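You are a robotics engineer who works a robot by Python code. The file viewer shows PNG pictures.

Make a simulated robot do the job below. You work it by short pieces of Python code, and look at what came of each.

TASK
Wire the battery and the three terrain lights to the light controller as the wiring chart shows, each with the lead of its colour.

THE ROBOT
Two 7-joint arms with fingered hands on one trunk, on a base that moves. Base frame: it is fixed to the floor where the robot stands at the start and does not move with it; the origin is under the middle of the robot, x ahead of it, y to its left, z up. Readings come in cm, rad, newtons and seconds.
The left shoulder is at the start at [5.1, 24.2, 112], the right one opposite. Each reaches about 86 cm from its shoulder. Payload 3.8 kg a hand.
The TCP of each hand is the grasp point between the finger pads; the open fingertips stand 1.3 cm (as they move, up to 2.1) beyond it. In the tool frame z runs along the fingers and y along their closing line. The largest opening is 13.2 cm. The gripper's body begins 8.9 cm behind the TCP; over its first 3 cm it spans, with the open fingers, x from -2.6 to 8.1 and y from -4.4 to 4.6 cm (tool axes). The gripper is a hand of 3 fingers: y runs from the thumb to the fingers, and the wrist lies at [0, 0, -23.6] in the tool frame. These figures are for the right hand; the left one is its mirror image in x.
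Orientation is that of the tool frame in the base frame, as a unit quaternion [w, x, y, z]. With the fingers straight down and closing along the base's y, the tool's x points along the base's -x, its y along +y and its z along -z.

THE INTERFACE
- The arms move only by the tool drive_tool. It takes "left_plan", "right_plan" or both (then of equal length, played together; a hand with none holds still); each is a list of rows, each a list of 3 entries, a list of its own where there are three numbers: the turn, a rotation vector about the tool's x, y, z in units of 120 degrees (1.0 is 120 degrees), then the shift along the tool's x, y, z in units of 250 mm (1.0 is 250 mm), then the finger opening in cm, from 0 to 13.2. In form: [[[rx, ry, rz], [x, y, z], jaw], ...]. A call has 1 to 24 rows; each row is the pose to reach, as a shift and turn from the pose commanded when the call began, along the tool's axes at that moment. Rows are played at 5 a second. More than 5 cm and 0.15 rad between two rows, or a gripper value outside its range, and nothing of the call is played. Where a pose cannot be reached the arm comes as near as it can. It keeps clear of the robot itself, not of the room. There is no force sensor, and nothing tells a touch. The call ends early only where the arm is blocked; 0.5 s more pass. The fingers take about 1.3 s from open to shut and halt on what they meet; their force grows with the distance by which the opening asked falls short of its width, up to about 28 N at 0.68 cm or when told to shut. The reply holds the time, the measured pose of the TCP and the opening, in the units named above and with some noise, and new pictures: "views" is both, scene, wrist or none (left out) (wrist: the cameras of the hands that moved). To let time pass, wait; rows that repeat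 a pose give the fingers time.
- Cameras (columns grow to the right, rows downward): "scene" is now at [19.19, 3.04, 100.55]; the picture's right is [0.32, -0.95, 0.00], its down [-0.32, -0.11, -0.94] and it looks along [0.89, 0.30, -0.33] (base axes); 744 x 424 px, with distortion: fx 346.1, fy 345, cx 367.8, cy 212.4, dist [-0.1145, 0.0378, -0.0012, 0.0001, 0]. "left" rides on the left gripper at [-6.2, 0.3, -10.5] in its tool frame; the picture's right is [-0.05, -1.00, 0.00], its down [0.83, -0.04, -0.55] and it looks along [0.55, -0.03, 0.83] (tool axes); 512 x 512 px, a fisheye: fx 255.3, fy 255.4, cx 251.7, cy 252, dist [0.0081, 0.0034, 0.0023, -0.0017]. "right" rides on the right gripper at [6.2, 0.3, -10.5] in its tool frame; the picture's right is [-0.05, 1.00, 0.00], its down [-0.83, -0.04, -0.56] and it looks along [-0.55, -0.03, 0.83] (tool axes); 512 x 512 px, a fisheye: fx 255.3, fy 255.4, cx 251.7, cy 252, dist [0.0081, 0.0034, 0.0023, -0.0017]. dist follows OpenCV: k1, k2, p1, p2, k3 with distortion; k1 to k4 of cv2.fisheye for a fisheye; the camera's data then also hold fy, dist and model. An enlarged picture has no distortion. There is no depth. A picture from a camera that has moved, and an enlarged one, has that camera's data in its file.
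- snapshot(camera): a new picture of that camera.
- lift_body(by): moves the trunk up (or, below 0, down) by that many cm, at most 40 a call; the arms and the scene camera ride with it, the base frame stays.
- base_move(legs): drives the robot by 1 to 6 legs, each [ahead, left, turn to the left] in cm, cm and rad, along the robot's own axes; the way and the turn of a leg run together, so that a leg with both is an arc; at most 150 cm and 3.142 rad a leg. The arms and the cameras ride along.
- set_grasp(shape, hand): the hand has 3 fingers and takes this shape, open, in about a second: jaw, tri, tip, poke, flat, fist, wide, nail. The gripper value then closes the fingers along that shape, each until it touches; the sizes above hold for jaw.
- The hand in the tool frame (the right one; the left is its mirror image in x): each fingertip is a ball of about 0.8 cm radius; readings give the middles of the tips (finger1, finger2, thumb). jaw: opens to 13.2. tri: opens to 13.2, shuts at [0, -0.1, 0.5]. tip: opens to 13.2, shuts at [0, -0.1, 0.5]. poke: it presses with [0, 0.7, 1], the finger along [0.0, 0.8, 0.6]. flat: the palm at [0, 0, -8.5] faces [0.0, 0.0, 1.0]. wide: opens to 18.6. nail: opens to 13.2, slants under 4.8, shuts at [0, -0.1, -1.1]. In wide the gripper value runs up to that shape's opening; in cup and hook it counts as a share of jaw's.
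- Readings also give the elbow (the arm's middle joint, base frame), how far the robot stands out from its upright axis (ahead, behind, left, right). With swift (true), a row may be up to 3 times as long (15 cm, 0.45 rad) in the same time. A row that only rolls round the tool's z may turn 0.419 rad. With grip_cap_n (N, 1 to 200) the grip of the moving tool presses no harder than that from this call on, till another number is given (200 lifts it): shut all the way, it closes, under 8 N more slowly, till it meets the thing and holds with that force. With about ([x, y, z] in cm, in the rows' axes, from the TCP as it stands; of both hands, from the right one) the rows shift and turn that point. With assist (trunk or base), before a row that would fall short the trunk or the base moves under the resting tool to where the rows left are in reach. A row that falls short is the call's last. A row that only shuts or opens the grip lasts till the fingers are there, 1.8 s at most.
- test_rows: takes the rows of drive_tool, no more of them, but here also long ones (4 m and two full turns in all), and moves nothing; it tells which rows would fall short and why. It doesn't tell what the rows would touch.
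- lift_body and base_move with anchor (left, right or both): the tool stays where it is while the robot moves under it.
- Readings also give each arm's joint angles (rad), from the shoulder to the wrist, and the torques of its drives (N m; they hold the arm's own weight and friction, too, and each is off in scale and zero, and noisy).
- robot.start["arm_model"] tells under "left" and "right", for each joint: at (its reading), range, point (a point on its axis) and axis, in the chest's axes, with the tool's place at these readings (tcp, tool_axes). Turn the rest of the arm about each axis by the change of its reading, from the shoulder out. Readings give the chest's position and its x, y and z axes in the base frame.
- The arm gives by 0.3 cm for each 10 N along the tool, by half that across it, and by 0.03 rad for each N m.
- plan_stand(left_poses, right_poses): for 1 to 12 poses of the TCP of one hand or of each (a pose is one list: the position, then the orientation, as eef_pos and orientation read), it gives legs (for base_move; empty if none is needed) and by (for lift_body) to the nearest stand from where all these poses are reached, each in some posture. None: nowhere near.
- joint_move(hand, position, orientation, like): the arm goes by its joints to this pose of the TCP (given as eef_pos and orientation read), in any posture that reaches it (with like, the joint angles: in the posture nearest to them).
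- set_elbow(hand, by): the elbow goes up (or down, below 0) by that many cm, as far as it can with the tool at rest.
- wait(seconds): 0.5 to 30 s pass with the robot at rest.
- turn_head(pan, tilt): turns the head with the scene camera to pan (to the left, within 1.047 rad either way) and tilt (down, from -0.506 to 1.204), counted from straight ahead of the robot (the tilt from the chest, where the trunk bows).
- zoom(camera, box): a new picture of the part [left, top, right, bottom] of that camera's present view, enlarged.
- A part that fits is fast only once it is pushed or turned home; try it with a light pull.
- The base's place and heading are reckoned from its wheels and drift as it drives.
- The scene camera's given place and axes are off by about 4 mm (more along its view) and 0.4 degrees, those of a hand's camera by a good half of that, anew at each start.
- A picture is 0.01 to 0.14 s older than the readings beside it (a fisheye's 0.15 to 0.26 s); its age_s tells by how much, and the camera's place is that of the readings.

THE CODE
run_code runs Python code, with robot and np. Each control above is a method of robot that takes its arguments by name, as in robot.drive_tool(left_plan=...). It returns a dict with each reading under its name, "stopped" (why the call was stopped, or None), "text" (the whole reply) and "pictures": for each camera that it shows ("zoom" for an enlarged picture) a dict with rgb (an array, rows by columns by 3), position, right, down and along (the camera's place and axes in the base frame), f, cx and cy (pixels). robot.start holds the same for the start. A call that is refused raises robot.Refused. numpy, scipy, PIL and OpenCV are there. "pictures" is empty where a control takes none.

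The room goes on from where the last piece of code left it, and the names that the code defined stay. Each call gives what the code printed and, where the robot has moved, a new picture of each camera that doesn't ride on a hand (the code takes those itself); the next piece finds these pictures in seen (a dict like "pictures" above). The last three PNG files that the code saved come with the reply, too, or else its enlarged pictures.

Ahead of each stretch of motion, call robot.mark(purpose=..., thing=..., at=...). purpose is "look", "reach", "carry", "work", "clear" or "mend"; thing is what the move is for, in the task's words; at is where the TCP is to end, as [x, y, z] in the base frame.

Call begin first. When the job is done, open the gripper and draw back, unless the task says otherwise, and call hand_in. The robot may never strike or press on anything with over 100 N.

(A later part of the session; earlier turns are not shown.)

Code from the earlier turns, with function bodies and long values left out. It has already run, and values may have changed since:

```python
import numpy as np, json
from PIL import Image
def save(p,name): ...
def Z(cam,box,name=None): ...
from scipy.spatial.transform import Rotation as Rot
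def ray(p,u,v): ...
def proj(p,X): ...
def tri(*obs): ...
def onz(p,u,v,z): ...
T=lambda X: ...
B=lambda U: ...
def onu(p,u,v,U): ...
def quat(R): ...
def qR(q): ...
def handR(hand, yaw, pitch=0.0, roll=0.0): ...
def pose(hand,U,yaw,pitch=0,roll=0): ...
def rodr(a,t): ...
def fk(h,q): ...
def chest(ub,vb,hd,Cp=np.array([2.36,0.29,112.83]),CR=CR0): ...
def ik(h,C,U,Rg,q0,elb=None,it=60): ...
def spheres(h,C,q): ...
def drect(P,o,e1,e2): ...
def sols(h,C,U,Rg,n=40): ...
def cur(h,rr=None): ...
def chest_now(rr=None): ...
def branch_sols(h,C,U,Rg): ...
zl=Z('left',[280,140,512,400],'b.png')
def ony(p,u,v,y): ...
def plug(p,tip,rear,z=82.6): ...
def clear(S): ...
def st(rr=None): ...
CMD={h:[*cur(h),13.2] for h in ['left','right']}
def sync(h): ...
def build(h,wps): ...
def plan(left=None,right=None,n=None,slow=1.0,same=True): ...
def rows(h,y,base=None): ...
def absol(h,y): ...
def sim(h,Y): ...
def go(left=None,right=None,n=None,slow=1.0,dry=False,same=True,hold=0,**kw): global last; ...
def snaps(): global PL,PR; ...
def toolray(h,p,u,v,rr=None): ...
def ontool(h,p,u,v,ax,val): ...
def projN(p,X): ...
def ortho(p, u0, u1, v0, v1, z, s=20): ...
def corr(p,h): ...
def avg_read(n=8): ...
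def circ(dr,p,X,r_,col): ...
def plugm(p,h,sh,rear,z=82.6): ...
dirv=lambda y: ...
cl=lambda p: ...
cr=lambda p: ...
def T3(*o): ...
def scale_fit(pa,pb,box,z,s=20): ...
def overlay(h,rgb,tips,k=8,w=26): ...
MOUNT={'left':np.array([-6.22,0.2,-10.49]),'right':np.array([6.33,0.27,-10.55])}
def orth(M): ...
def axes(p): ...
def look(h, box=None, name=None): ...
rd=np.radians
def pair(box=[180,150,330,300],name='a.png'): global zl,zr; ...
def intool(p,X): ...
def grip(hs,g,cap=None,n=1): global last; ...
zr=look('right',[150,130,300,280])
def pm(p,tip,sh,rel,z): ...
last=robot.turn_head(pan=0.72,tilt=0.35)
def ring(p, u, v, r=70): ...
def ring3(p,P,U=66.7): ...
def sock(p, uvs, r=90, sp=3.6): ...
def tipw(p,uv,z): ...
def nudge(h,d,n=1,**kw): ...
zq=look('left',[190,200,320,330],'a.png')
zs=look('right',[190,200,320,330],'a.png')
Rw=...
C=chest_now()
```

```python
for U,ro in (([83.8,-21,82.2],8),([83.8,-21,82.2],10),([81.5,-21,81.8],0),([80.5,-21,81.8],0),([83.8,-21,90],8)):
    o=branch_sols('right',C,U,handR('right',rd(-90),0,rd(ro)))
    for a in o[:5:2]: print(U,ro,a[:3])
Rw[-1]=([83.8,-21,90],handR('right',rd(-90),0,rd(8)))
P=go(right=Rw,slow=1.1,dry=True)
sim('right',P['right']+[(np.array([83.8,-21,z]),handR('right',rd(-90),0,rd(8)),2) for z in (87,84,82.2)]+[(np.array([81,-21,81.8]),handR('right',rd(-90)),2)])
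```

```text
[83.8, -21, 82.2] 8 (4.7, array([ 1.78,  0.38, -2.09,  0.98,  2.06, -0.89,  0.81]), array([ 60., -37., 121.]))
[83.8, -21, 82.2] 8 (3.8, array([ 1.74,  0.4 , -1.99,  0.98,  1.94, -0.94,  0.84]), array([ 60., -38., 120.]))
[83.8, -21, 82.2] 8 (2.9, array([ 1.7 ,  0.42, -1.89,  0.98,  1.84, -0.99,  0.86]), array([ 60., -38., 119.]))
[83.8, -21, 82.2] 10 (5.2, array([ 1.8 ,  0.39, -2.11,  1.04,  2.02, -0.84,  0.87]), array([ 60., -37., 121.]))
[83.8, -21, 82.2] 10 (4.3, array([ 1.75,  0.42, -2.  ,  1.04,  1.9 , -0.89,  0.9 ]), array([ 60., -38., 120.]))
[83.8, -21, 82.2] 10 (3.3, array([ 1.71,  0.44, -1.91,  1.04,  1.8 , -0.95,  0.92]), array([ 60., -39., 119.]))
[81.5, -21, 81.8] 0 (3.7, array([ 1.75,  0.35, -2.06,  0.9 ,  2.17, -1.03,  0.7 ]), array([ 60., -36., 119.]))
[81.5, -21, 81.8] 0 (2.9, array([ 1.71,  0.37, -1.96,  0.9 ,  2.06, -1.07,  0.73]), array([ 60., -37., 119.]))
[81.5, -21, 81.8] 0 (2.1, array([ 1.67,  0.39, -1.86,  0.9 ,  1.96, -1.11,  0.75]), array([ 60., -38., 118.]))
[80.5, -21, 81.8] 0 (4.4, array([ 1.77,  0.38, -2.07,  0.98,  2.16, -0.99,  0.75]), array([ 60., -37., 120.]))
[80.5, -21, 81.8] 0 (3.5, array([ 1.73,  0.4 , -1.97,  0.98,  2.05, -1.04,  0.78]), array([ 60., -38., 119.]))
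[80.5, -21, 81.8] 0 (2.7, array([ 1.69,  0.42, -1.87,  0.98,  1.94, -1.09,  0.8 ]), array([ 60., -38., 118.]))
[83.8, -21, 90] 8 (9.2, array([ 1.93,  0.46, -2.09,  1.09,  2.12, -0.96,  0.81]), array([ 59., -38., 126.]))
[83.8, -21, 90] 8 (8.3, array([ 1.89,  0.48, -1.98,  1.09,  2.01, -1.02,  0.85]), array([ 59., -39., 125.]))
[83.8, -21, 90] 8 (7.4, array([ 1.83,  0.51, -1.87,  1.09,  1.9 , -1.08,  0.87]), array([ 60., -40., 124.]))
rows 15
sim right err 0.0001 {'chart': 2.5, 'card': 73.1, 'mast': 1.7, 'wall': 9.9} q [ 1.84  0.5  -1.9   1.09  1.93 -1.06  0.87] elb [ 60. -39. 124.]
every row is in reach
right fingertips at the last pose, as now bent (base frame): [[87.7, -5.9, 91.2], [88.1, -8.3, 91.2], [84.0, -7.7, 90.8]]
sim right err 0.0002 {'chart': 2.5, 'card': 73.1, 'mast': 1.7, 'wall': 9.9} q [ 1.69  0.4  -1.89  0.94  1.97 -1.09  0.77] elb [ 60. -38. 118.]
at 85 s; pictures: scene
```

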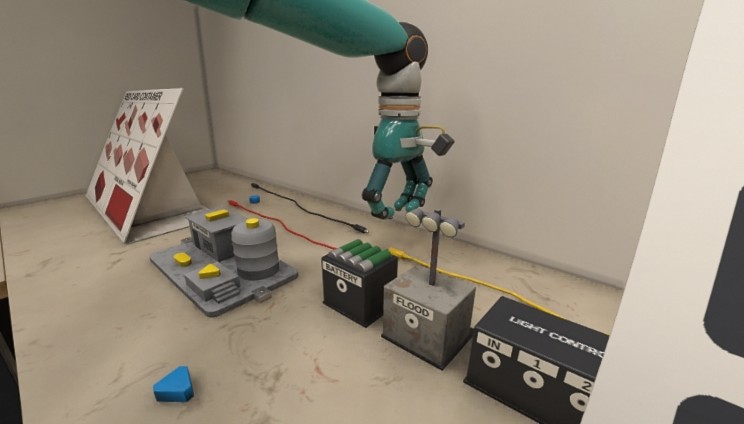

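```python
Rw[-1]=([83.8,-20.3,90],handR('right',rd(-90)))
robot.mark(purpose='reach',thing='yellow lead',at=list(B([83.8,-20.3,81.9])))
go(right=Rw,slow=1.1); st()
last=robot.set_elbow(hand='right',by=6); st()
zyr=look('right',[190,130,320,260]); zyl=look('left',[190,130,320,260]); Image.fromarray(np.hstack([zyl['rgb'],zyr['rgb']])).save('a.png'); snaps()
```

```text
t 88.8 stopped None chest [ 23.3 -14.6 118. ]
left [82.89 21.35 89.13] yaw 89.0 z [ 0.004  0.001 -1.   ] gap 2.17 q [ 1.55  1.   -1.64  1.03  1.85 -1.27  0.28] elb [ 55.  27. 121.] {'chart': 26.0, 'card': 31.5, 'mast': 12.5, 'wall': 9.2}
    tips [[-1.3, 1.95, -1.16], [1.2, 1.88, -1.11], [0.02, -1.98, -1.17]]
right [ 83.97 -20.32  89.76] yaw -89.9 z [-0.001  0.002 -1.   ] gap 2.22 q [ 1.77  0.38 -1.8   0.79  2.02 -1.27  0.67] elb [ 60. -36. 121.] {'chart': 4.9, 'card': 73.7, 'mast': 9.3, 'wall': 8.1}
    tips [[1.18, 1.87, -0.97], [-1.24, 1.98, -1.06], [0.02, -2.03, -1.14]]
t 90.3 stopped None chest [ 23.3 -14.6 118. ]
left [82.91 21.32 89.07] yaw 89.0 z [ 0.003  0.003 -1.   ] gap 2.17 q [ 1.55  1.   -1.64  1.03  1.85 -1.27  0.28] elb [ 55.  27. 121.] {'chart': 25.9, 'card': 31.5, 'mast': 12.5, 'wall': 9.2}
    tips [[-1.3, 1.95, -1.16], [1.2, 1.88, -1.11], [0.02, -1.98, -1.17]]
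right [ 83.97 -20.29  89.73] yaw -89.8 z [-0.003  0.003 -1.   ] gap 2.22 q [ 1.97  0.25 -2.43  0.78  2.71 -1.08  0.47] elb [ 59. -32. 125.] {'chart': 8.2, 'card': 73.7, 'mast': 9.4, 'wall': 8.1}
    tips [[1.18, 1.87, -0.97], [-1.24, 1.98, -1.06], [0.02, -2.03, -1.14]]
at 90 s; pictures: scene, a.png, both.png
```

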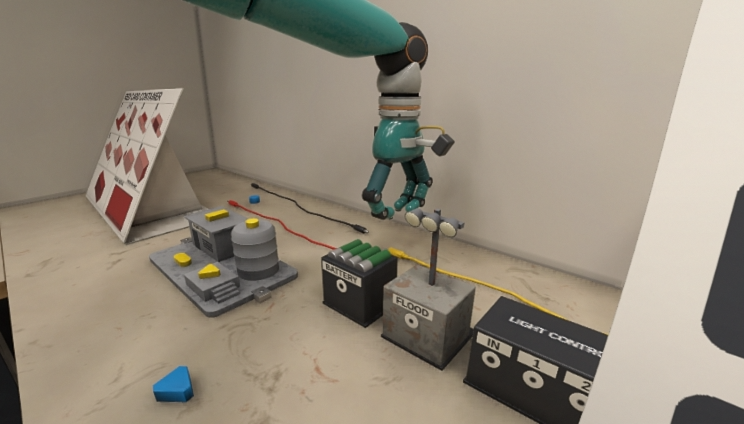

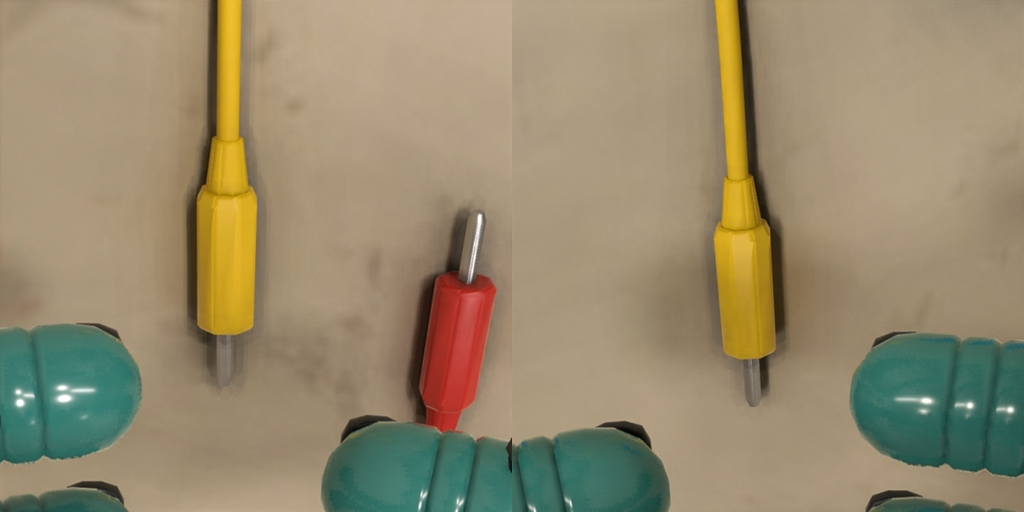

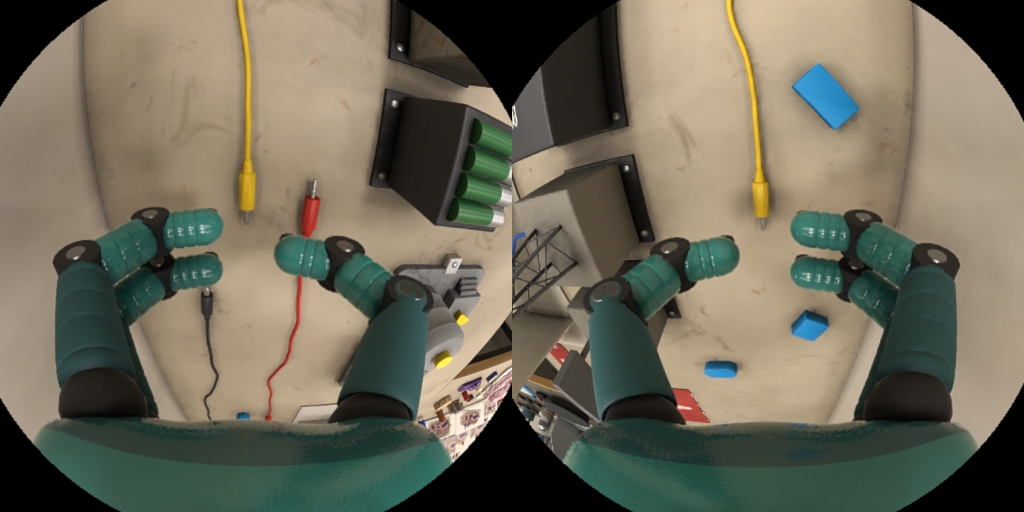

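```python
ZP={'left':82.62,'right':82.85}
def pm2(p,h,tip,rel,z=None):
    z=z or ZP[h]; a,c=[T(onz(p,*uv,z)) for uv in (tip,rel)]; d=a-c; y=np.arctan2(d[1],d[0])
    g=c+1.3*dirv(y); side=np.array([np.sin(y),-np.cos(y),0])*(1 if h=='left' else -1); g=g+0.1*side
    print(h,'relief',c,'yaw',np.degrees(y).round(1),'len',np.linalg.norm(d).round(2),'grasp',g.round(2)); return g,y
gL,yL=pm2(zyl,'left',(224,388),(229,139)); gR,yR=pm2(zyr,'right',(242,407),(226,178))
Lw=[([gL[0],gL[1],84.0],handR('left',yL),2.2)]; Rw=[([gR[0]+0.08,gR[1],84.2],handR('right',yR,0,rd(5)),2.2)]
go(Lw,Rw,n=5); st(); pair([170,150,330,310])
```

```text
left relief [83.21 18.9  82.62] yaw 90.2 len 4.99 grasp [83.3  20.2  82.62]
right relief [ 83.48 -18.72  82.85] yaw -89.2 len 5.0 grasp [ 83.6  -20.02  82.85]
t 91.7 stopped None chest [ 23.3 -14.6 118. ]
left [83.63 20.06 84.13] yaw 90.1 z [ 0.002  0.001 -1.   ] gap 2.17 q [ 1.48  0.91 -1.64  0.94  1.83 -1.21  0.28] elb [ 56.  25. 117.] {'chart': 24.8, 'card': 32.2, 'mast': 12.5, 'wall': 8.7}
    tips [[-1.3, 1.95, -1.16], [1.2, 1.88, -1.11], [0.02, -1.98, -1.17]]
right [ 83.7  -19.92  83.95] yaw -89.1 z [ 0.085 -0.    -0.996] gap 2.22 q [ 1.88  0.28 -2.3   0.89  2.42 -0.9   0.63] elb [ 59. -33. 122.] {'chart': 6.2, 'card': 73.7, 'mast': 7.5, 'wall': 9.3}
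    tips [[1.18, 1.87, -0.97], [-1.24, 1.98, -1.06], [0.02, -2.03, -1.14]]
at 92 s; pictures: scene, a.png
```

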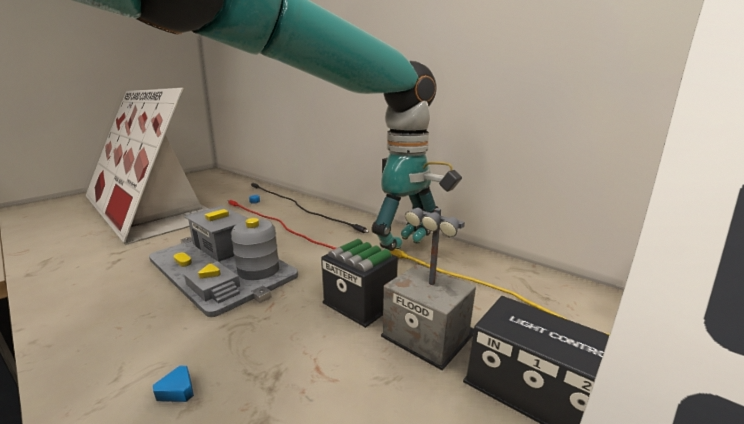

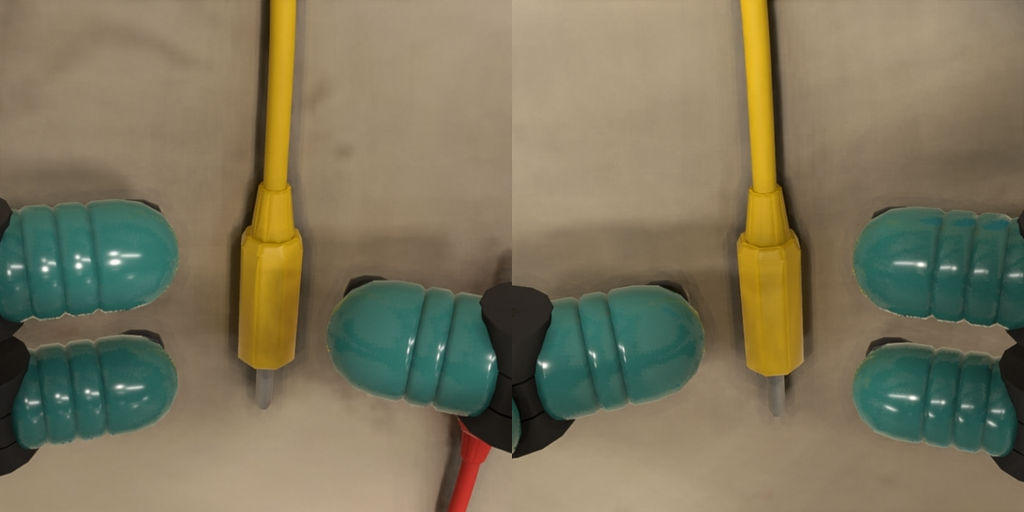

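```python
gL,yL=pm2(zl,'left',(264,410),(275,186)); gR,yR=pm2(zr,'right',(266,417),(252,189))
go([([gL[0],gL[1],81.58],handR('left',yL),2.2)],[([gR[0]+0.08,gR[1],81.75],handR('right',yR,0,rd(5)),2.2)],n=4); st()
print(last['left_joint torques'],last['right_joint torques']); pair([170,150,330,310],'b.png')
```

```text
left relief [83.02 18.96 82.62] yaw 90.9 len 4.9 grasp [83.1  20.26 82.62]
right relief [ 83.62 -18.73  82.85] yaw -89.2 len 5.06 grasp [ 83.74 -20.03  82.85]
t 93.0 stopped None chest [ 23.2 -14.6 118. ]
left [83.12 20.39 81.79] yaw 91.0 z [ 0.003  0.003 -1.   ] gap 2.17 q [ 1.43  0.89 -1.64  0.91  1.82 -1.17  0.29] elb [ 56.  25. 116.] {'chart': 24.6, 'card': 32.3, 'mast': 12.3, 'wall': 9.0}
    tips [[-1.3, 1.95, -1.16], [1.2, 1.88, -1.11], [0.02, -1.98, -1.17]]
right [ 83.95 -20.1   81.95] yaw -89.1 z [ 0.085  0.002 -0.996] gap 2.25 q [ 1.78  0.28 -2.2   0.82  2.29 -0.93  0.65] elb [ 60. -34. 120.] {'chart': 3.7, 'card': 74.1, 'mast': 7.1, 'wall': 9.2}
    tips [[1.18, 1.87, -0.97], [-1.24, 1.98, -1.06], [-0.06, -1.93, -1.17]]
[17.27, 6.38, 4.19, -1.31, -0.13, -0.02, -0.14] [17.28, 5.21, 2.5, -3.23, -0.08, 0.19, -0.01]
at 93 s; pictures: scene, b.png
```

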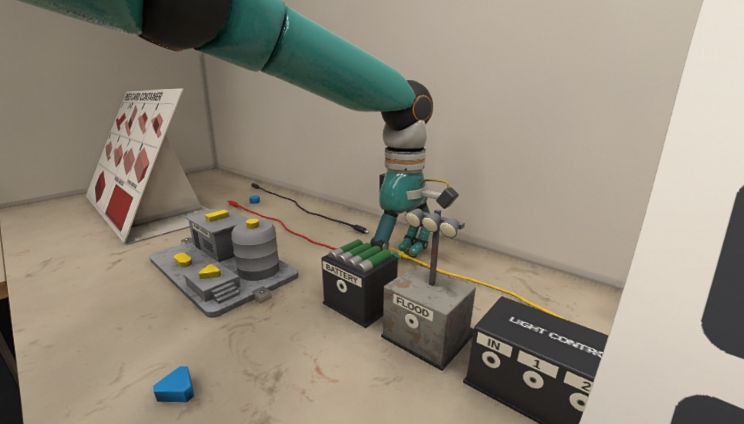

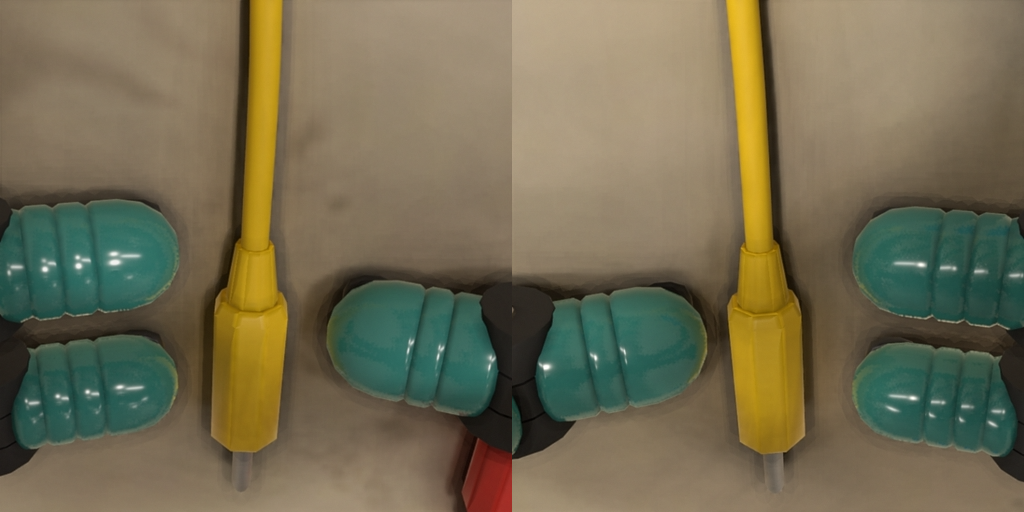

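```python
grip(['left','right'],0,5); print(last['left_finger_gap'],last['right_finger_gap'])
robot.mark(purpose='carry',thing='yellow lead',at=list(B([62.3,6.3,85.3])))
go([(CMD['left'][0]+[0,0,4],)],[(CMD['right'][0]+[0,0,4],)],n=5); st(); pair([170,150,330,310],'b.png')
```

```text
0.57 0.53
t 95.8 stopped None chest [ 23.2 -14.6 118.1]
left [83.12 20.4  85.77] yaw 91.0 z [ 0.003  0.003 -1.   ] gap 0.58 q [ 1.5   0.94 -1.65  0.98  1.84 -1.22  0.32] elb [ 55.  26. 119.] {'chart': 25.3, 'card': 32.1, 'mast': 12.3, 'wall': 9.0}
    tips [[-1.18, 0.89, -1.14], [1.19, 1.05, -1.03], [-0.01, -1.31, -1.11]]
right [ 83.82 -20.08  85.69] yaw -89.1 z [ 0.085  0.002 -0.996] gap 0.45 q [ 1.86  0.33 -2.18  0.91  2.28 -0.96  0.68] elb [ 60. -35. 123.] {'chart': 6.4, 'card': 73.6, 'mast': 7.9, 'wall': 9.2}
    tips [[1.21, 0.75, -1.06], [-1.21, 1.06, -1.04], [-0.03, -1.43, -1.22]]
at 96 s; pictures: scene, b.png
```

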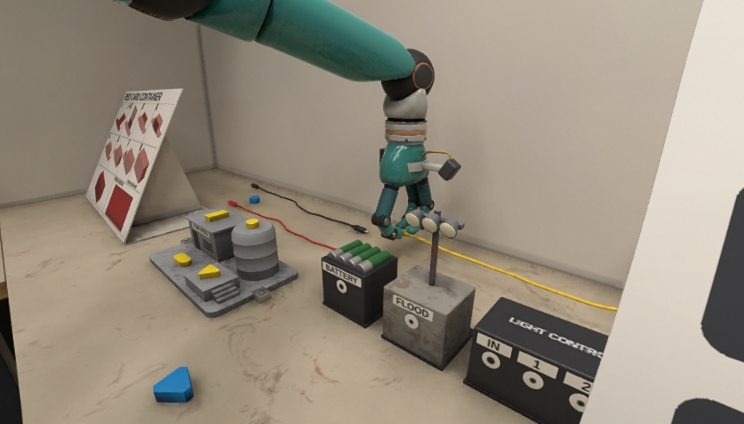

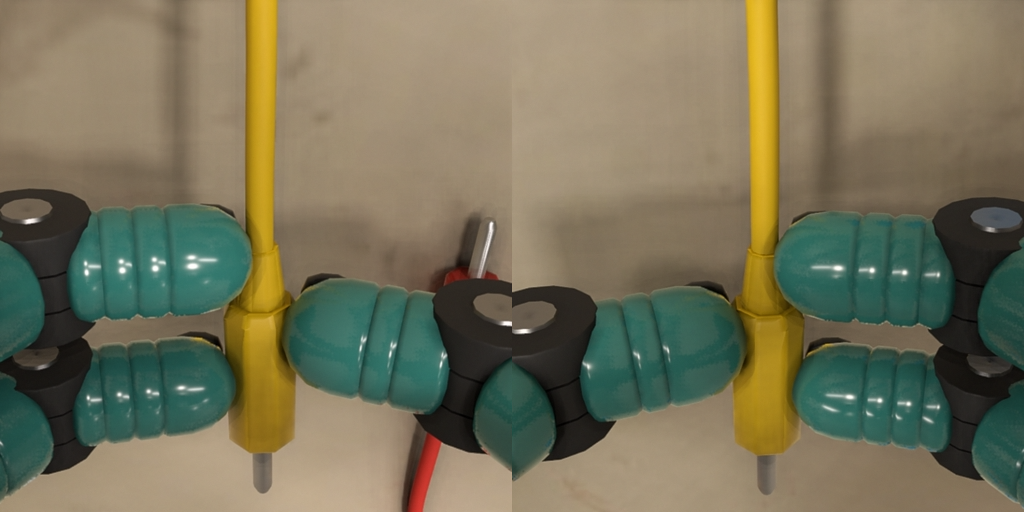

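```python
Lw=[([82.5,20,98],handR('left',rd(90))),([75,19.7,105],None),([63.5,18.5,105],handR('left',rd(65))),([62,11.5,98],handR('left',rd(25),0,rd(-3))),([61.7,7,91],handR('left',rd(2),0,rd(-6))),([61.9,6.3,85.3],handR('left',0,0,rd(-6)))]
Rw=[([83,-19.8,98],handR('right',rd(-90))),([76,-19.8,105],None),([65,-19,105],handR('right',rd(-65))),([63.8,-12.5,97],handR('right',rd(-35),0,rd(-5))),([62.1,-9,91],handR('right',rd(-5),0,rd(-12))),([61.9,-8.9,85.5],handR('right',0,0,rd(-14)))]
P=go(Lw,Rw,slow=1.5,dry=True)
def handsph(h,U,R):
    sx=1 if h=='right' else -1
    L=[((0,0,-23.6),3.6),((0,0,-19),3.4),((0,0,-15),3.6),((0,1.2,-11),3.4),((0,-1.2,-11),3.4),((6.2*sx,0,-11.5),2.2),((0,-5.3,-4.7),1.4),((1.2,5.5,-5),1.4),((-1.2,5.5,-5),1.4)]
    return np.array([(*(U+R@np.array(c,float)),r_) for c,r_ in L])
def hh(P):
    m=99
    for a,b in zip(P['left'],P['right']):
        A=handsph('left',a[0],a[1]);Bq=handsph('right',b[0],b[1]); m=min(m,(np.linalg.norm(A[:,None,:3]-Bq[None,:,:3],axis=2)-A[:,None,3]-Bq[None,:,3]).min())
    return round(m,1)
print('hand-hand',hh(P))
```

```text
rows 28
sim left err 0.0001 {'chart': 14.9, 'card': 30.7, 'mast': 2.6, 'wall': 8.9} q [ 1.5   1.23 -1.68  2.1   1.49 -1.03 -0.39] elb [ 50.  33. 122.]
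sim right err 0.0001 {'chart': 2.1, 'card': 59.2, 'mast': 7.1, 'wall': 8.7} q [ 2.04  0.13 -1.99  1.44  2.   -1.12 -0.08] elb [ 57. -26. 126.]
every row is in reach
left fingertips at the last pose, as now bent (base frame): [[59.2, 15.2, 86.6], [61.5, 15.5, 86.6], [60.0, 17.6, 86.4]]
right fingertips at the last pose, as now bent (base frame): [[61.3, 1.9, 86.3], [63.6, 2.4, 86.2], [62.8, 0.0, 86.9]]
hand-hand 1.3
at 98 s; pictures: scene
```

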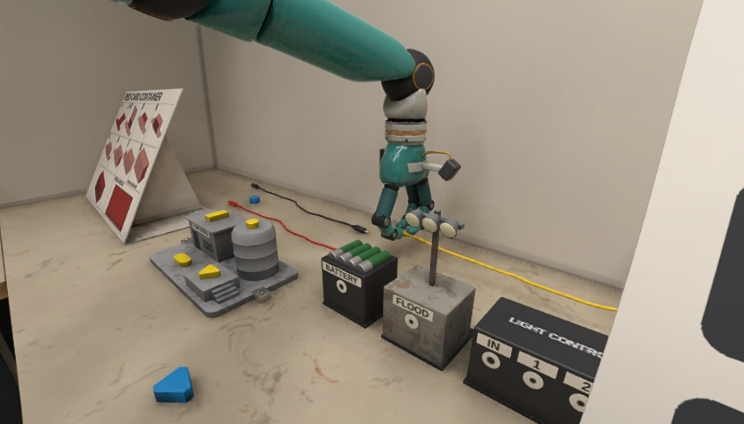

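```python
Lw[-2]=([61.7,7.4,91],handR('left',rd(2),0,rd(-9))); Lw[-1]=([61.9,6.3,85.3],handR('left',0,0,rd(-10)))
go(Lw,Rw,slow=1.5,grip_cap_n=10); st(); snaps(); pair([170,200,330,360]); print(last['left_joint torques'],last['right_joint torques'])
```

```text
t 104.9 stopped None chest [ 23.5 -14.8 118.1]
left [62.28  6.3  85.31] yaw 0.1 z [ 0.002 -0.174 -0.985] gap 0.27 q [ 1.47  1.27 -1.66  2.09  1.52 -0.97 -0.46] elb [ 49.  33. 122.] {'chart': 16.3, 'card': 30.4, 'mast': 2.2, 'wall': 29.7}
    tips [[-1.18, 0.76, -1.11], [1.16, 0.97, -1.04], [-0.07, -1.25, -1.14]]
right [61.91 -9.14 85.58] yaw 0.0 z [-0.002 -0.243 -0.97 ] gap 0.26 q [ 2.03  0.14 -1.98  1.44  1.99 -1.13 -0.08] elb [ 57. -27. 126.] {'chart': 2.4, 'card': 59.5, 'mast': 7.2, 'wall': 29.9}
    tips [[1.16, 0.66, -1.15], [-1.2, 0.86, -0.97], [0.03, -1.28, -1.19]]
[12.58, 5.25, 5.24, 0.51, -0.18, 0.22, -0.05] [15.23, 7.57, 4.6, -1.76, -0.04, -0.2, 0.06]
at 106 s; pictures: scene, both.png, a.png
```

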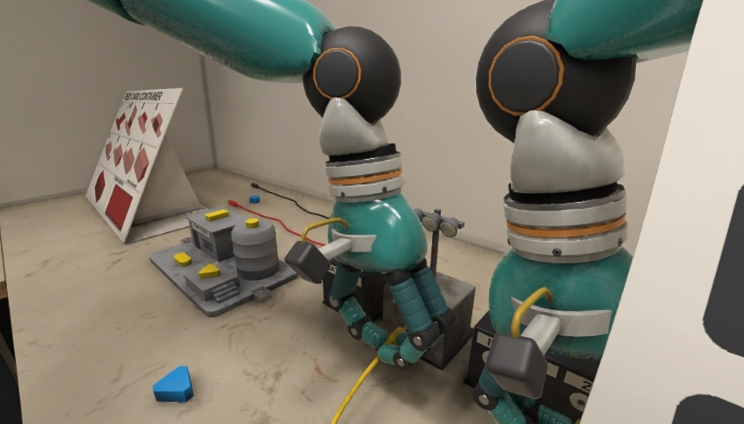

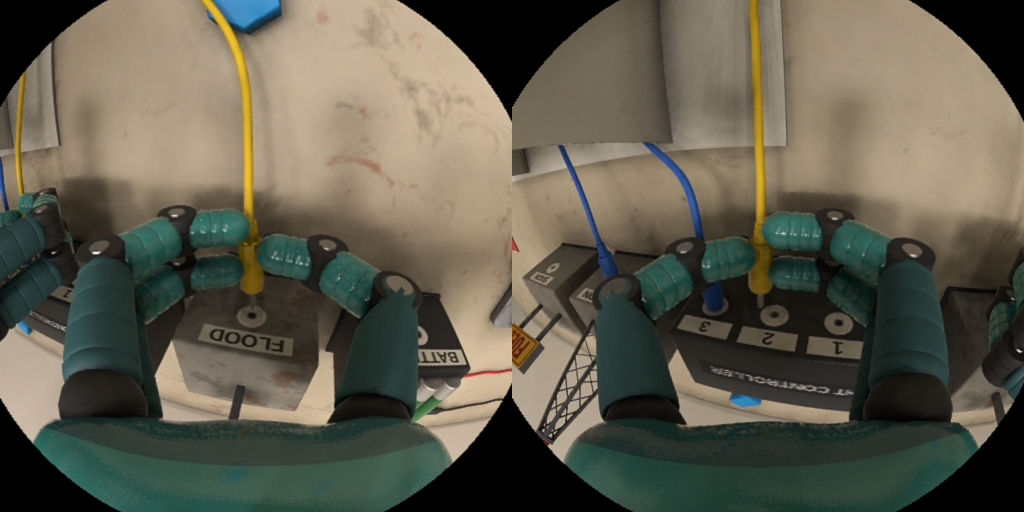

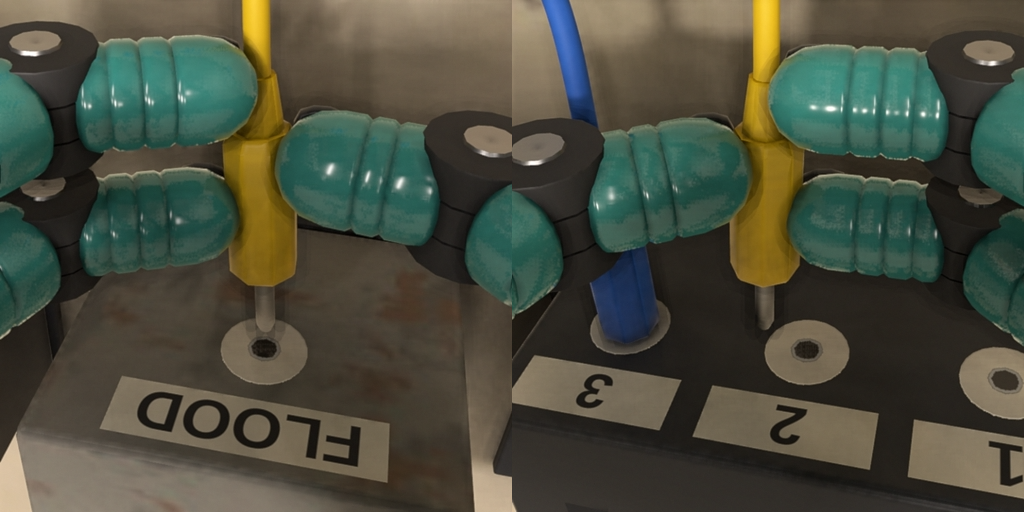

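```python
def plug_in_hand(p,tip,rel,L=4.95):
    t,_=tipw(p,tip,-1.0); r_,_=tipw(p,rel,-1.0); h='left' if t[0]>0 else 'right'; o=MOUNT[h]; k=L/np.linalg.norm(t-r_)
    t=o+(t-o)*k; r_=o+(r_-o)*k; d=p['R']@(t-r_)
    print(h,'tip',t.round(2),'relief',r_.round(2),'yaw',np.degrees(np.arctan2(d[1],d[0])).round(1),'pitch',np.degrees(d[2]/L).round(1)); return t,r_
zl2=look('left',[215,215,295,330]); zr2=look('right',[215,215,295,330]); Image.fromarray(np.hstack([zl2['rgb'],zr2['rgb']])).save('a.png')
tL,rL=plug_in_hand(zl,(265,333),(257,76)); tR,rR=plug_in_hand(zr,(254,331),(255,80))
SL=sock(zl,[(264,351)],r=60); SR=sock(zr,[(295,352),(491,383)],r=60)
print(SL,SL-(zl['U']+zl['R']@tL)); print(SR,SR-(zr['U']+zr['R']@tR))
```

```text
left tip [ 3.32 -0.36 -1.47] relief [-1.61  0.02 -1.47] yaw 4.4 pitch -0.6
right tip [-3.38 -0.37 -1.32] relief [ 1.56 -0.07 -1.32] yaw -3.3 pitch 0.7
[(np.float64(0.847), 78, 0.006)]
k 0.9644 0.9639
[(np.float64(0.827), 90, 0.004), (np.float64(0.832), 51, 0.006)]
[66.087  6.872 86.276] [ 0.86864609 -0.04433513 -0.41612826]
[66.3   -8.361 86.272] [ 1.01731024  0.57364974 -0.59456406]
at 109 s; pictures: a.png
```

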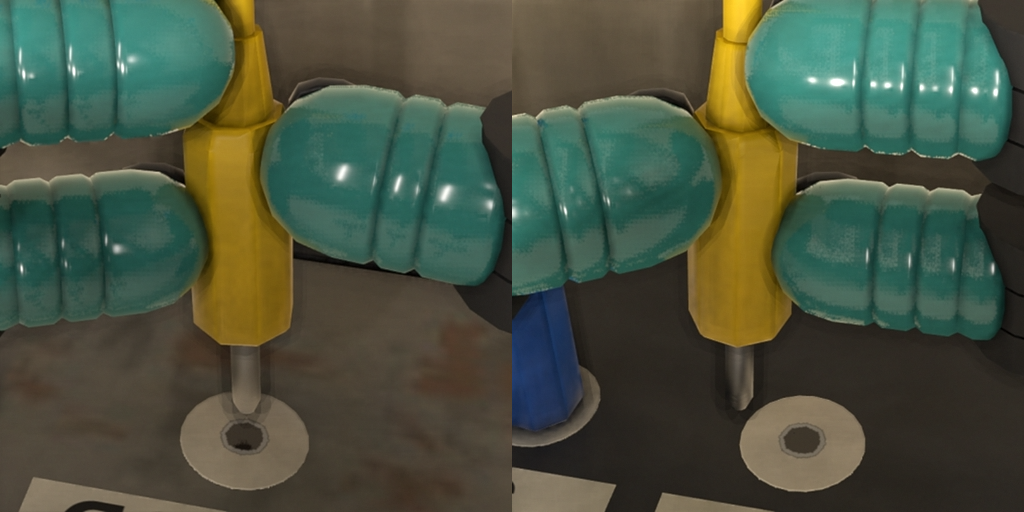

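```python
def aim(p,h,t,S,gap,dyaw=0,dpitch=0):
    # new commanded pose that puts tool point t at `gap` before socket S, after turning by dyaw (left) and dpitch (tip up)
    D=rodr(np.array([0,0,1.]),rd(dyaw))@rodr(np.array([0,-1.,0]),rd(dpitch))
    U=np.array(S)-[gap,0,0]-D@p['R']@t
    print(h,'move',(U-CMD[h][0]).round(2)); return (U,D@CMD[h][1])
tL=tipw(zl,(265,333),-1.1)[0]; tR=tipw(zr,(254,331),-1.22)[0]; print(tL,tR)
robot.mark(purpose='work',thing='yellow lead into the flood light and socket 2',at=list(B([64,6.5,85.2])))
go([aim(zl,'left',tL,SL,0.3,-4,-2)],[aim(zr,'right',tR,SR,0.3,3,-1.5)],n=3); st()
pair([215,265,290,340]); print(last['left_joint torques'],last['right_joint torques'])
```

```text
[ 3.713 -0.384 -1.1  ] [-3.489 -0.378 -1.22 ]
left move [0.11 0.26 0.08]
right move [ 0.58  0.42 -0.4 ]
t 110.4 stopped None chest [ 23.4 -14.8 118.1]
left [62.39  6.57 85.44] yaw -3.9 z [-0.044 -0.173 -0.984] gap 0.27 q [ 1.47  1.26 -1.65  2.05  1.6  -1.   -0.59] elb [ 49.  33. 122.] {'chart': 17.1, 'card': 30.5, 'mast': 1.6, 'wall': 28.8}
    tips [[-1.18, 0.76, -1.11], [1.16, 0.97, -1.04], [-0.07, -1.25, -1.14]]
right [62.62 -8.66 84.98] yaw 3.2 z [-0.012 -0.238 -0.971] gap 0.25 q [ 2.    0.13 -1.97  1.4   1.98 -1.15 -0.17] elb [ 58. -27. 125.] {'chart': 2.8, 'card': 59.2, 'mast': 6.4, 'wall': 29.1}
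    tips [[1.16, 0.66, -1.15], [-1.2, 0.86, -0.97], [0.03, -1.28, -1.19]]
[11.55, 4.5, 5.52, 0.27, -0.06, 0.11, -0.04] [14.99, 6.41, 4.73, -2.25, -0.08, -0.35, -0.02]
at 110 s; pictures: scene, a.png
```

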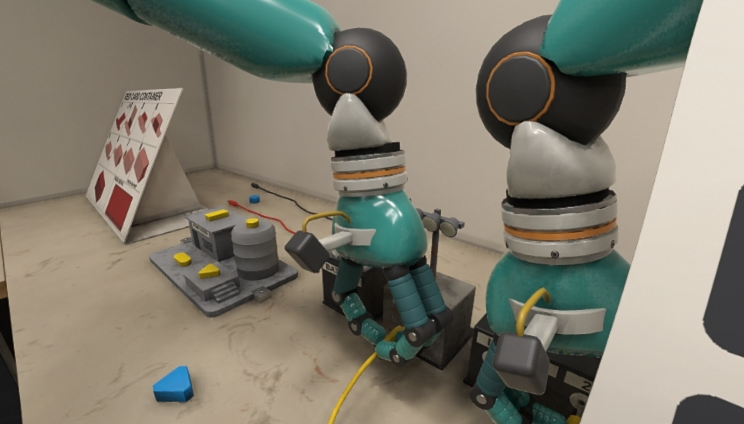

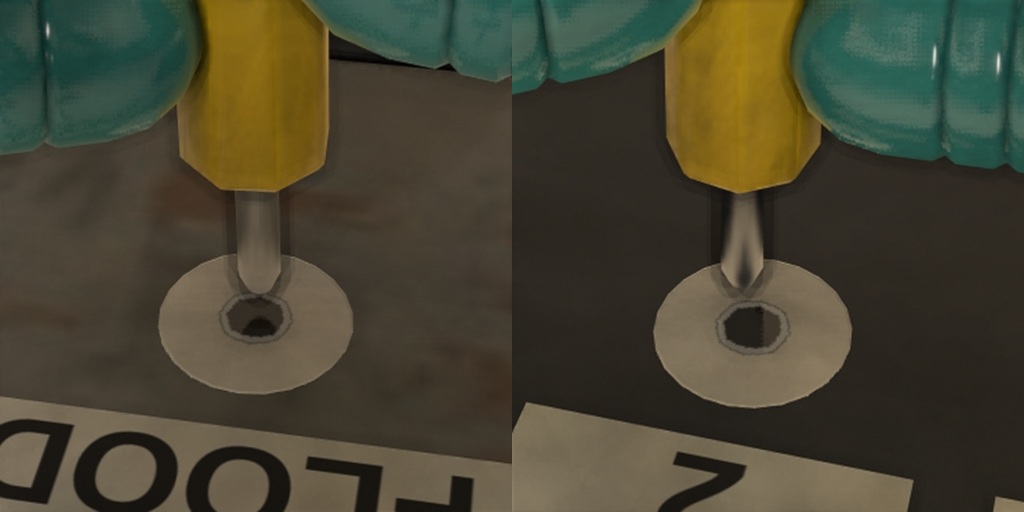

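```python
SL=sock(zl,[(255,323)],r=130); SR=sock(zr,[(241,332)],r=130)
tL=tipw(zl,(259,294),-1.1)[0]; tR=tipw(zr,(228,289),-1.22)[0]; print(tL,tR)
a=aim(zl,'left',tL,SL,0.05); b=aim(zr,'right',tR,SR,0.05)
go([a,(a[0]+[0.6,0,0],)],[b,(b[0]+[0.6,0,0],)],n=5); print(last['left_joint torques'],last['right_joint torques'])
pair([190,200,320,330])
```

```text
[(np.float64(0.849), 77, 0.003)]
[(np.float64(0.828), 80, 0.004)]
[ 3.696 -0.388 -1.1  ] [-3.461 -0.422 -1.22 ]
left move [ 0.28 -0.04 -0.05]
right move [0.32 0.12 0.05]
[13.59, 5.73, 6.21, -1.03, -0.42, 0.39, -0.05] [17.86, 10.53, 3.53, -5.11, -1.74, 0.28, -0.01]
at 112 s; pictures: scene, a.png
```

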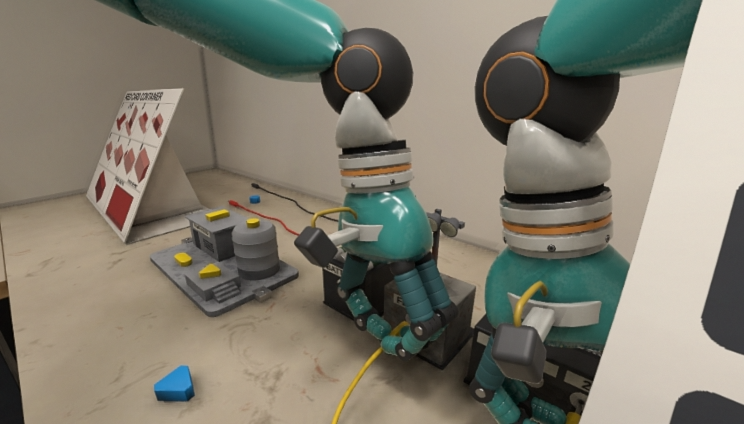

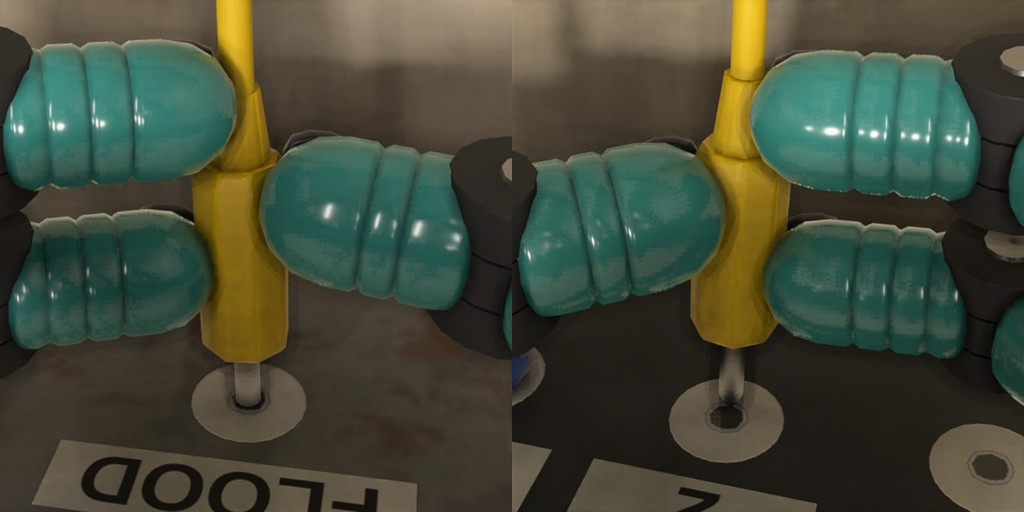

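```python
zq=look('right',[215,268,285,338],'a.png')
o,d=ray(zr,215,421); c=proj(zq,o+14*d); SR=sock(zq,[c],r=140); print(c,SR,intool(zq,SR))
```

```text
[(np.float64(0.778), 78, 0.003)]
[217.44462402 293.66714544] [66.968 -8.51  86.303] [-3.51 -0.64 -1.15]
at 112 s; pictures: a.png
```

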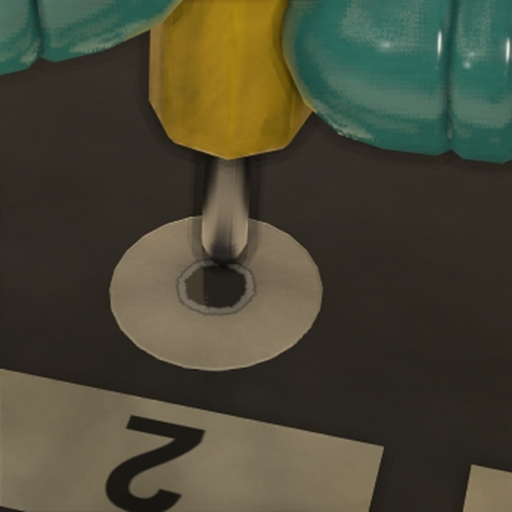

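```python
D=rodr(np.array([0,-1.,0]),rd(2.0)); U=CMD['right'][0]
go([(CMD['left'][0]+[0.8,0,0],),(CMD['left'][0]+[1.7,0,0],)],[(U+[-0.85,0,0],),(U+[-0.9,0,0.15],D@CMD['right'][1])],n=7)
print(last['left_joint torques'],last['right_joint torques'],last['left_finger_gap'],last['right_finger_gap'])
pair([190,200,320,330],'b.png'); zq=look('right',[215,268,285,338],'a.png')
```

```text
[17.47, 7.02, 9.0, -5.89, -2.64, 2.24, -0.05] [15.08, 7.5, 4.47, -2.11, -0.01, -0.28, 0.04] 0.32 0.06
at 114 s; pictures: scene, b.png, a.png
```

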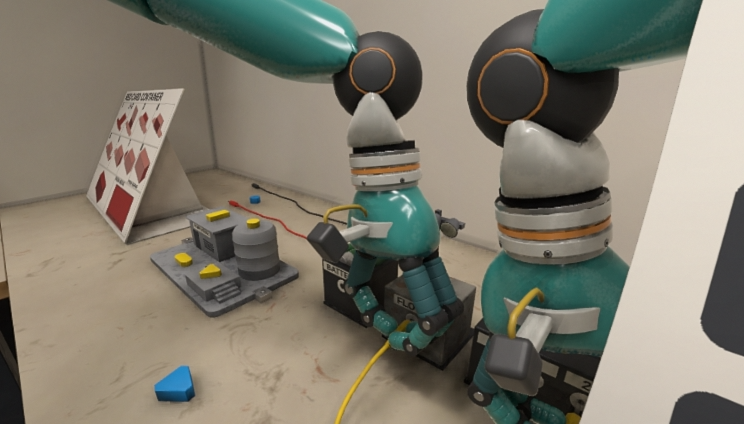

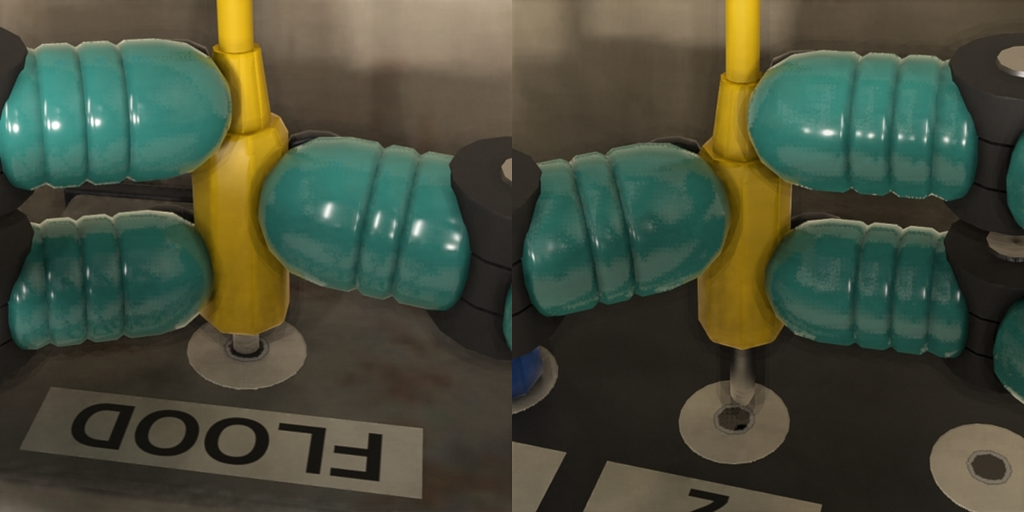

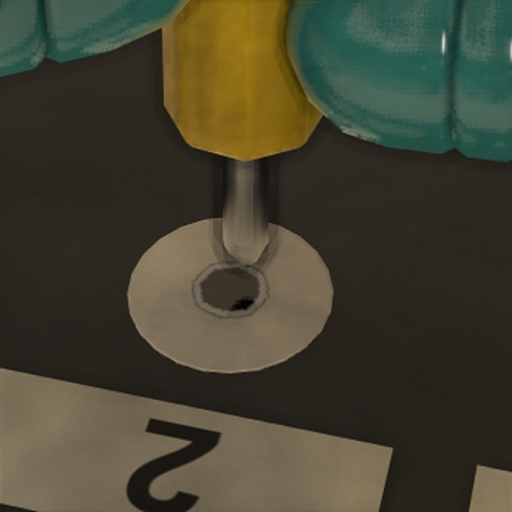

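```python
SR=sock(zq,[(230,295)],r=140); tR=tipw(zq,(244,263),-0.87)[0]; print(SR,intool(zq,SR),tR)
b=aim(zq,'right',tR,SR,0.05)
go([(CMD['left'][0]+[-1.05,0,0],)],[b],n=4)
print(last['left_joint torques'],last['right_joint torques'],last['left_finger_gap'],last['right_finger_gap'])
pair([190,200,320,330],'b.png'); zq=look('right',[215,268,285,338],'a.png')
```

```text
[(np.float64(0.823), 77, 0.003)]
[66.4   -8.49  86.255] [-3.89 -0.56 -0.82] [-3.544 -0.432 -0.87 ]
right move [ 0.3  -0.12 -0.01]
[11.43, 4.32, 4.24, 1.27, 0.5, 0.0, -0.06] [15.21, 7.31, 4.72, -1.93, 0.01, -0.26, 0.0] 0.32 0.09
at 116 s; pictures: scene, b.png, a.png
```

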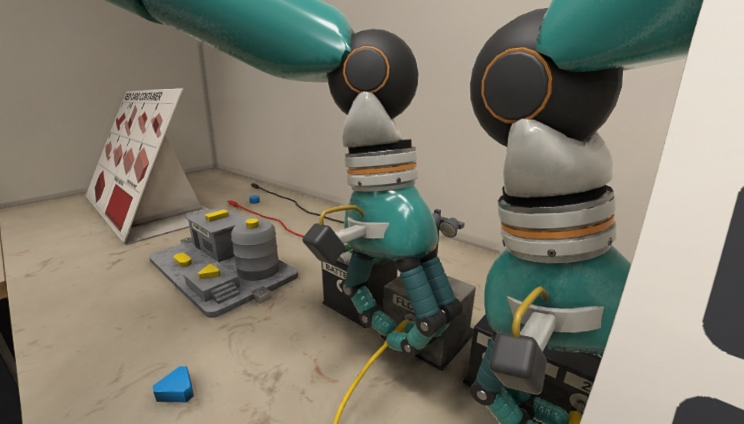

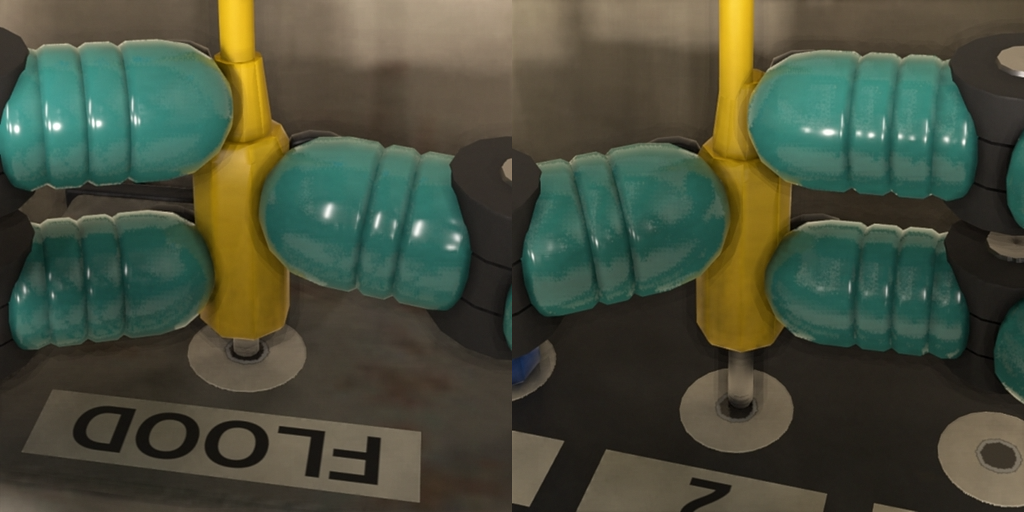

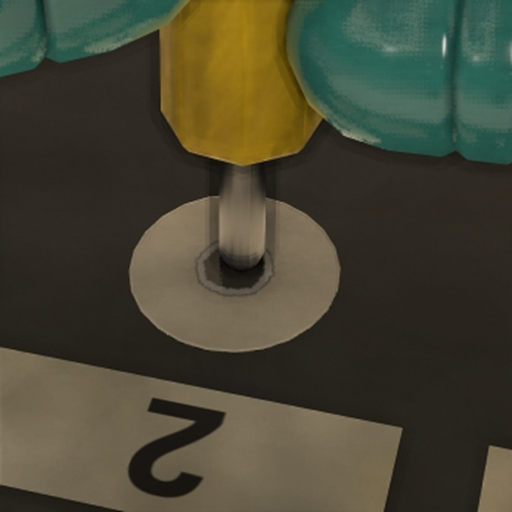

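```python
UL=CMD['left'][0]; UR=CMD['right'][0]
last=robot.drive_tool(left_plan=[[[0,0,0],[0,0,0],1.7]]*3,right_plan=rows('right',[(UR+np.array(d),CMD['right'][1],0) for d in ([0.1,-0.05,0.02],[0.3,-0.06,0.03],[0.5,-0.06,0.03])]))
CMD['left'][2]=1.7; CMD['right'][0]=UR+[0.5,-0.06,0.03]
print(last['left_finger_gap'],last['right_joint torques'])
go([(UL+[-0.6,0,0],None,1.7)],[(CMD['right'][0]+[0.45,0,0],)],n=3)
print(last['left_joint torques'],last['right_joint torques'],last['left_finger_gap'],last['right_finger_gap'])
pair([190,200,320,330],'b.png')
```

```text
1.52 [15.87, 7.96, 3.62, -3.29, -0.74, -0.27, 0.05]
[13.23, 5.53, 5.75, 0.03, -0.05, 0.05, -0.07] [17.07, 10.14, 3.02, -5.32, -1.65, -0.06, -0.04] 1.55 0.09
at 118 s; pictures: scene, b.png
```

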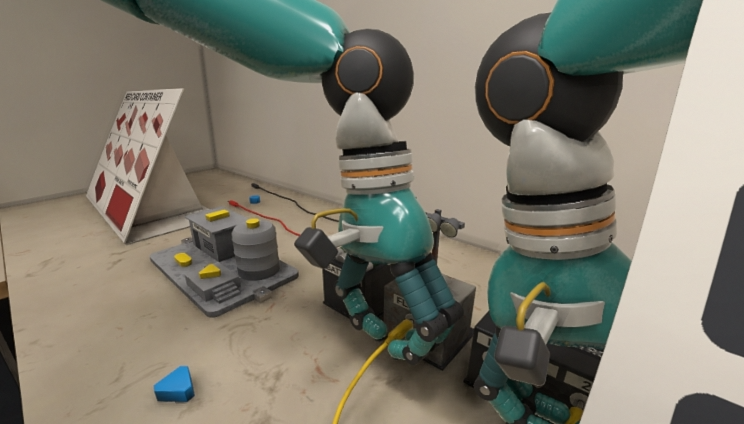

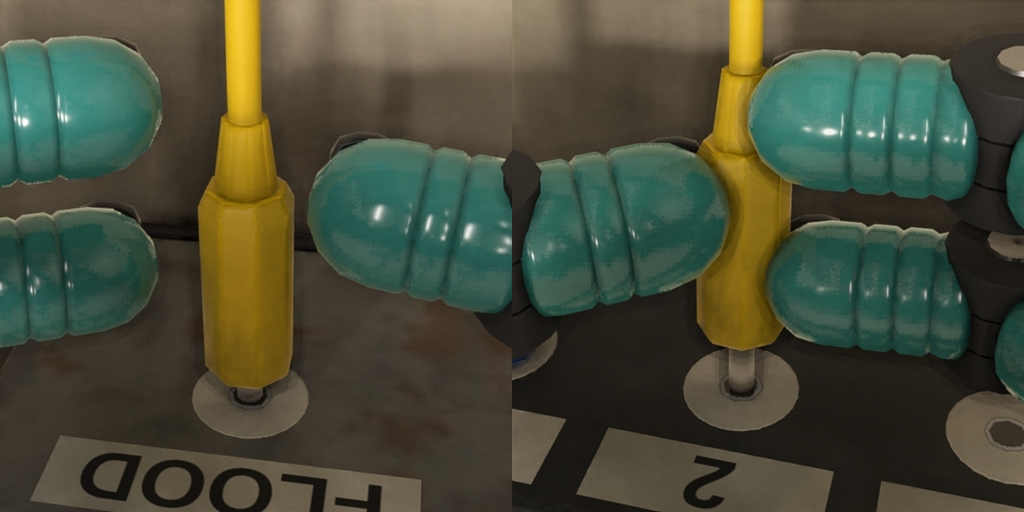

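```python
def dev(h):
    U,R=cur(h); rv=Rot.from_matrix(R@CMD[h][1].T).as_rotvec()
    a=R[:,0]*(1 if h=='left' else -1)
    print(h,'pos dev',(U-CMD[h][0]).round(2),'rot dev deg (u,v,z)',np.degrees(rv).round(2),'hand pitch',np.degrees(np.arcsin(a[2])).round(1),'yaw',np.degrees(np.arctan2(a[1],a[0])).round(1),'wrist',last[h+'_joint torques'][4:],'gap',last[h+'_finger_gap'])
dev('left');dev('right')
for h,p,uv,rel in [('left',zl,(250,400),(245,119)),('right',zr,(229,390),(231,71))]:
    S=sock(p,[uv],r=80); t=intool(p,S); print(h,S,t)
    for z in (t[2]-0.2,t[2],t[2]+0.2):
        r_,w=tipw(p,rel,z); print('   ',r_,(S-w).round(2))
```

```text
left pos dev [-0.08  0.11  0.13] rot dev deg (u,v,z) [-0.01  0.08  0.12] hand pitch -2.1 yaw -3.9 wrist [-0.05, 0.05, -0.07] gap 1.55
right pos dev [-0.35 -0.03 -0.25] rot dev deg (u,v,z) [0.21 0.4  0.17] hand pitch 0.1 yaw 3.2 wrist [-1.65, -0.06, -0.04] gap 0.09
[(np.float64(0.84), 60, 0.005)]
left [66.248  6.874 86.185] [ 3.24 -0.4  -1.05]
    [-1.176 -0.093 -1.25 ] [ 4.42 -0.03 -0.41]
    [-1.067 -0.099 -1.05 ] [ 4.32  0.01 -0.2 ]
    [-0.958 -0.105 -0.85 ] [ 4.22  0.04 -0.  ]
[(np.float64(0.789), 79, 0.003)]
right [66.832 -8.531 86.381] [-3.07 -0.41 -0.99]
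    [ 1.813 -0.09  -1.19 ] [ 4.9  -0.09 -0.1 ]
    [ 1.717 -0.097 -0.99 ] [ 4.8  -0.04  0.09]
    [ 1.62  -0.105 -0.79 ] [4.7  0.01 0.28]
at 118 s; pictures: none, as the robot has not moved
```

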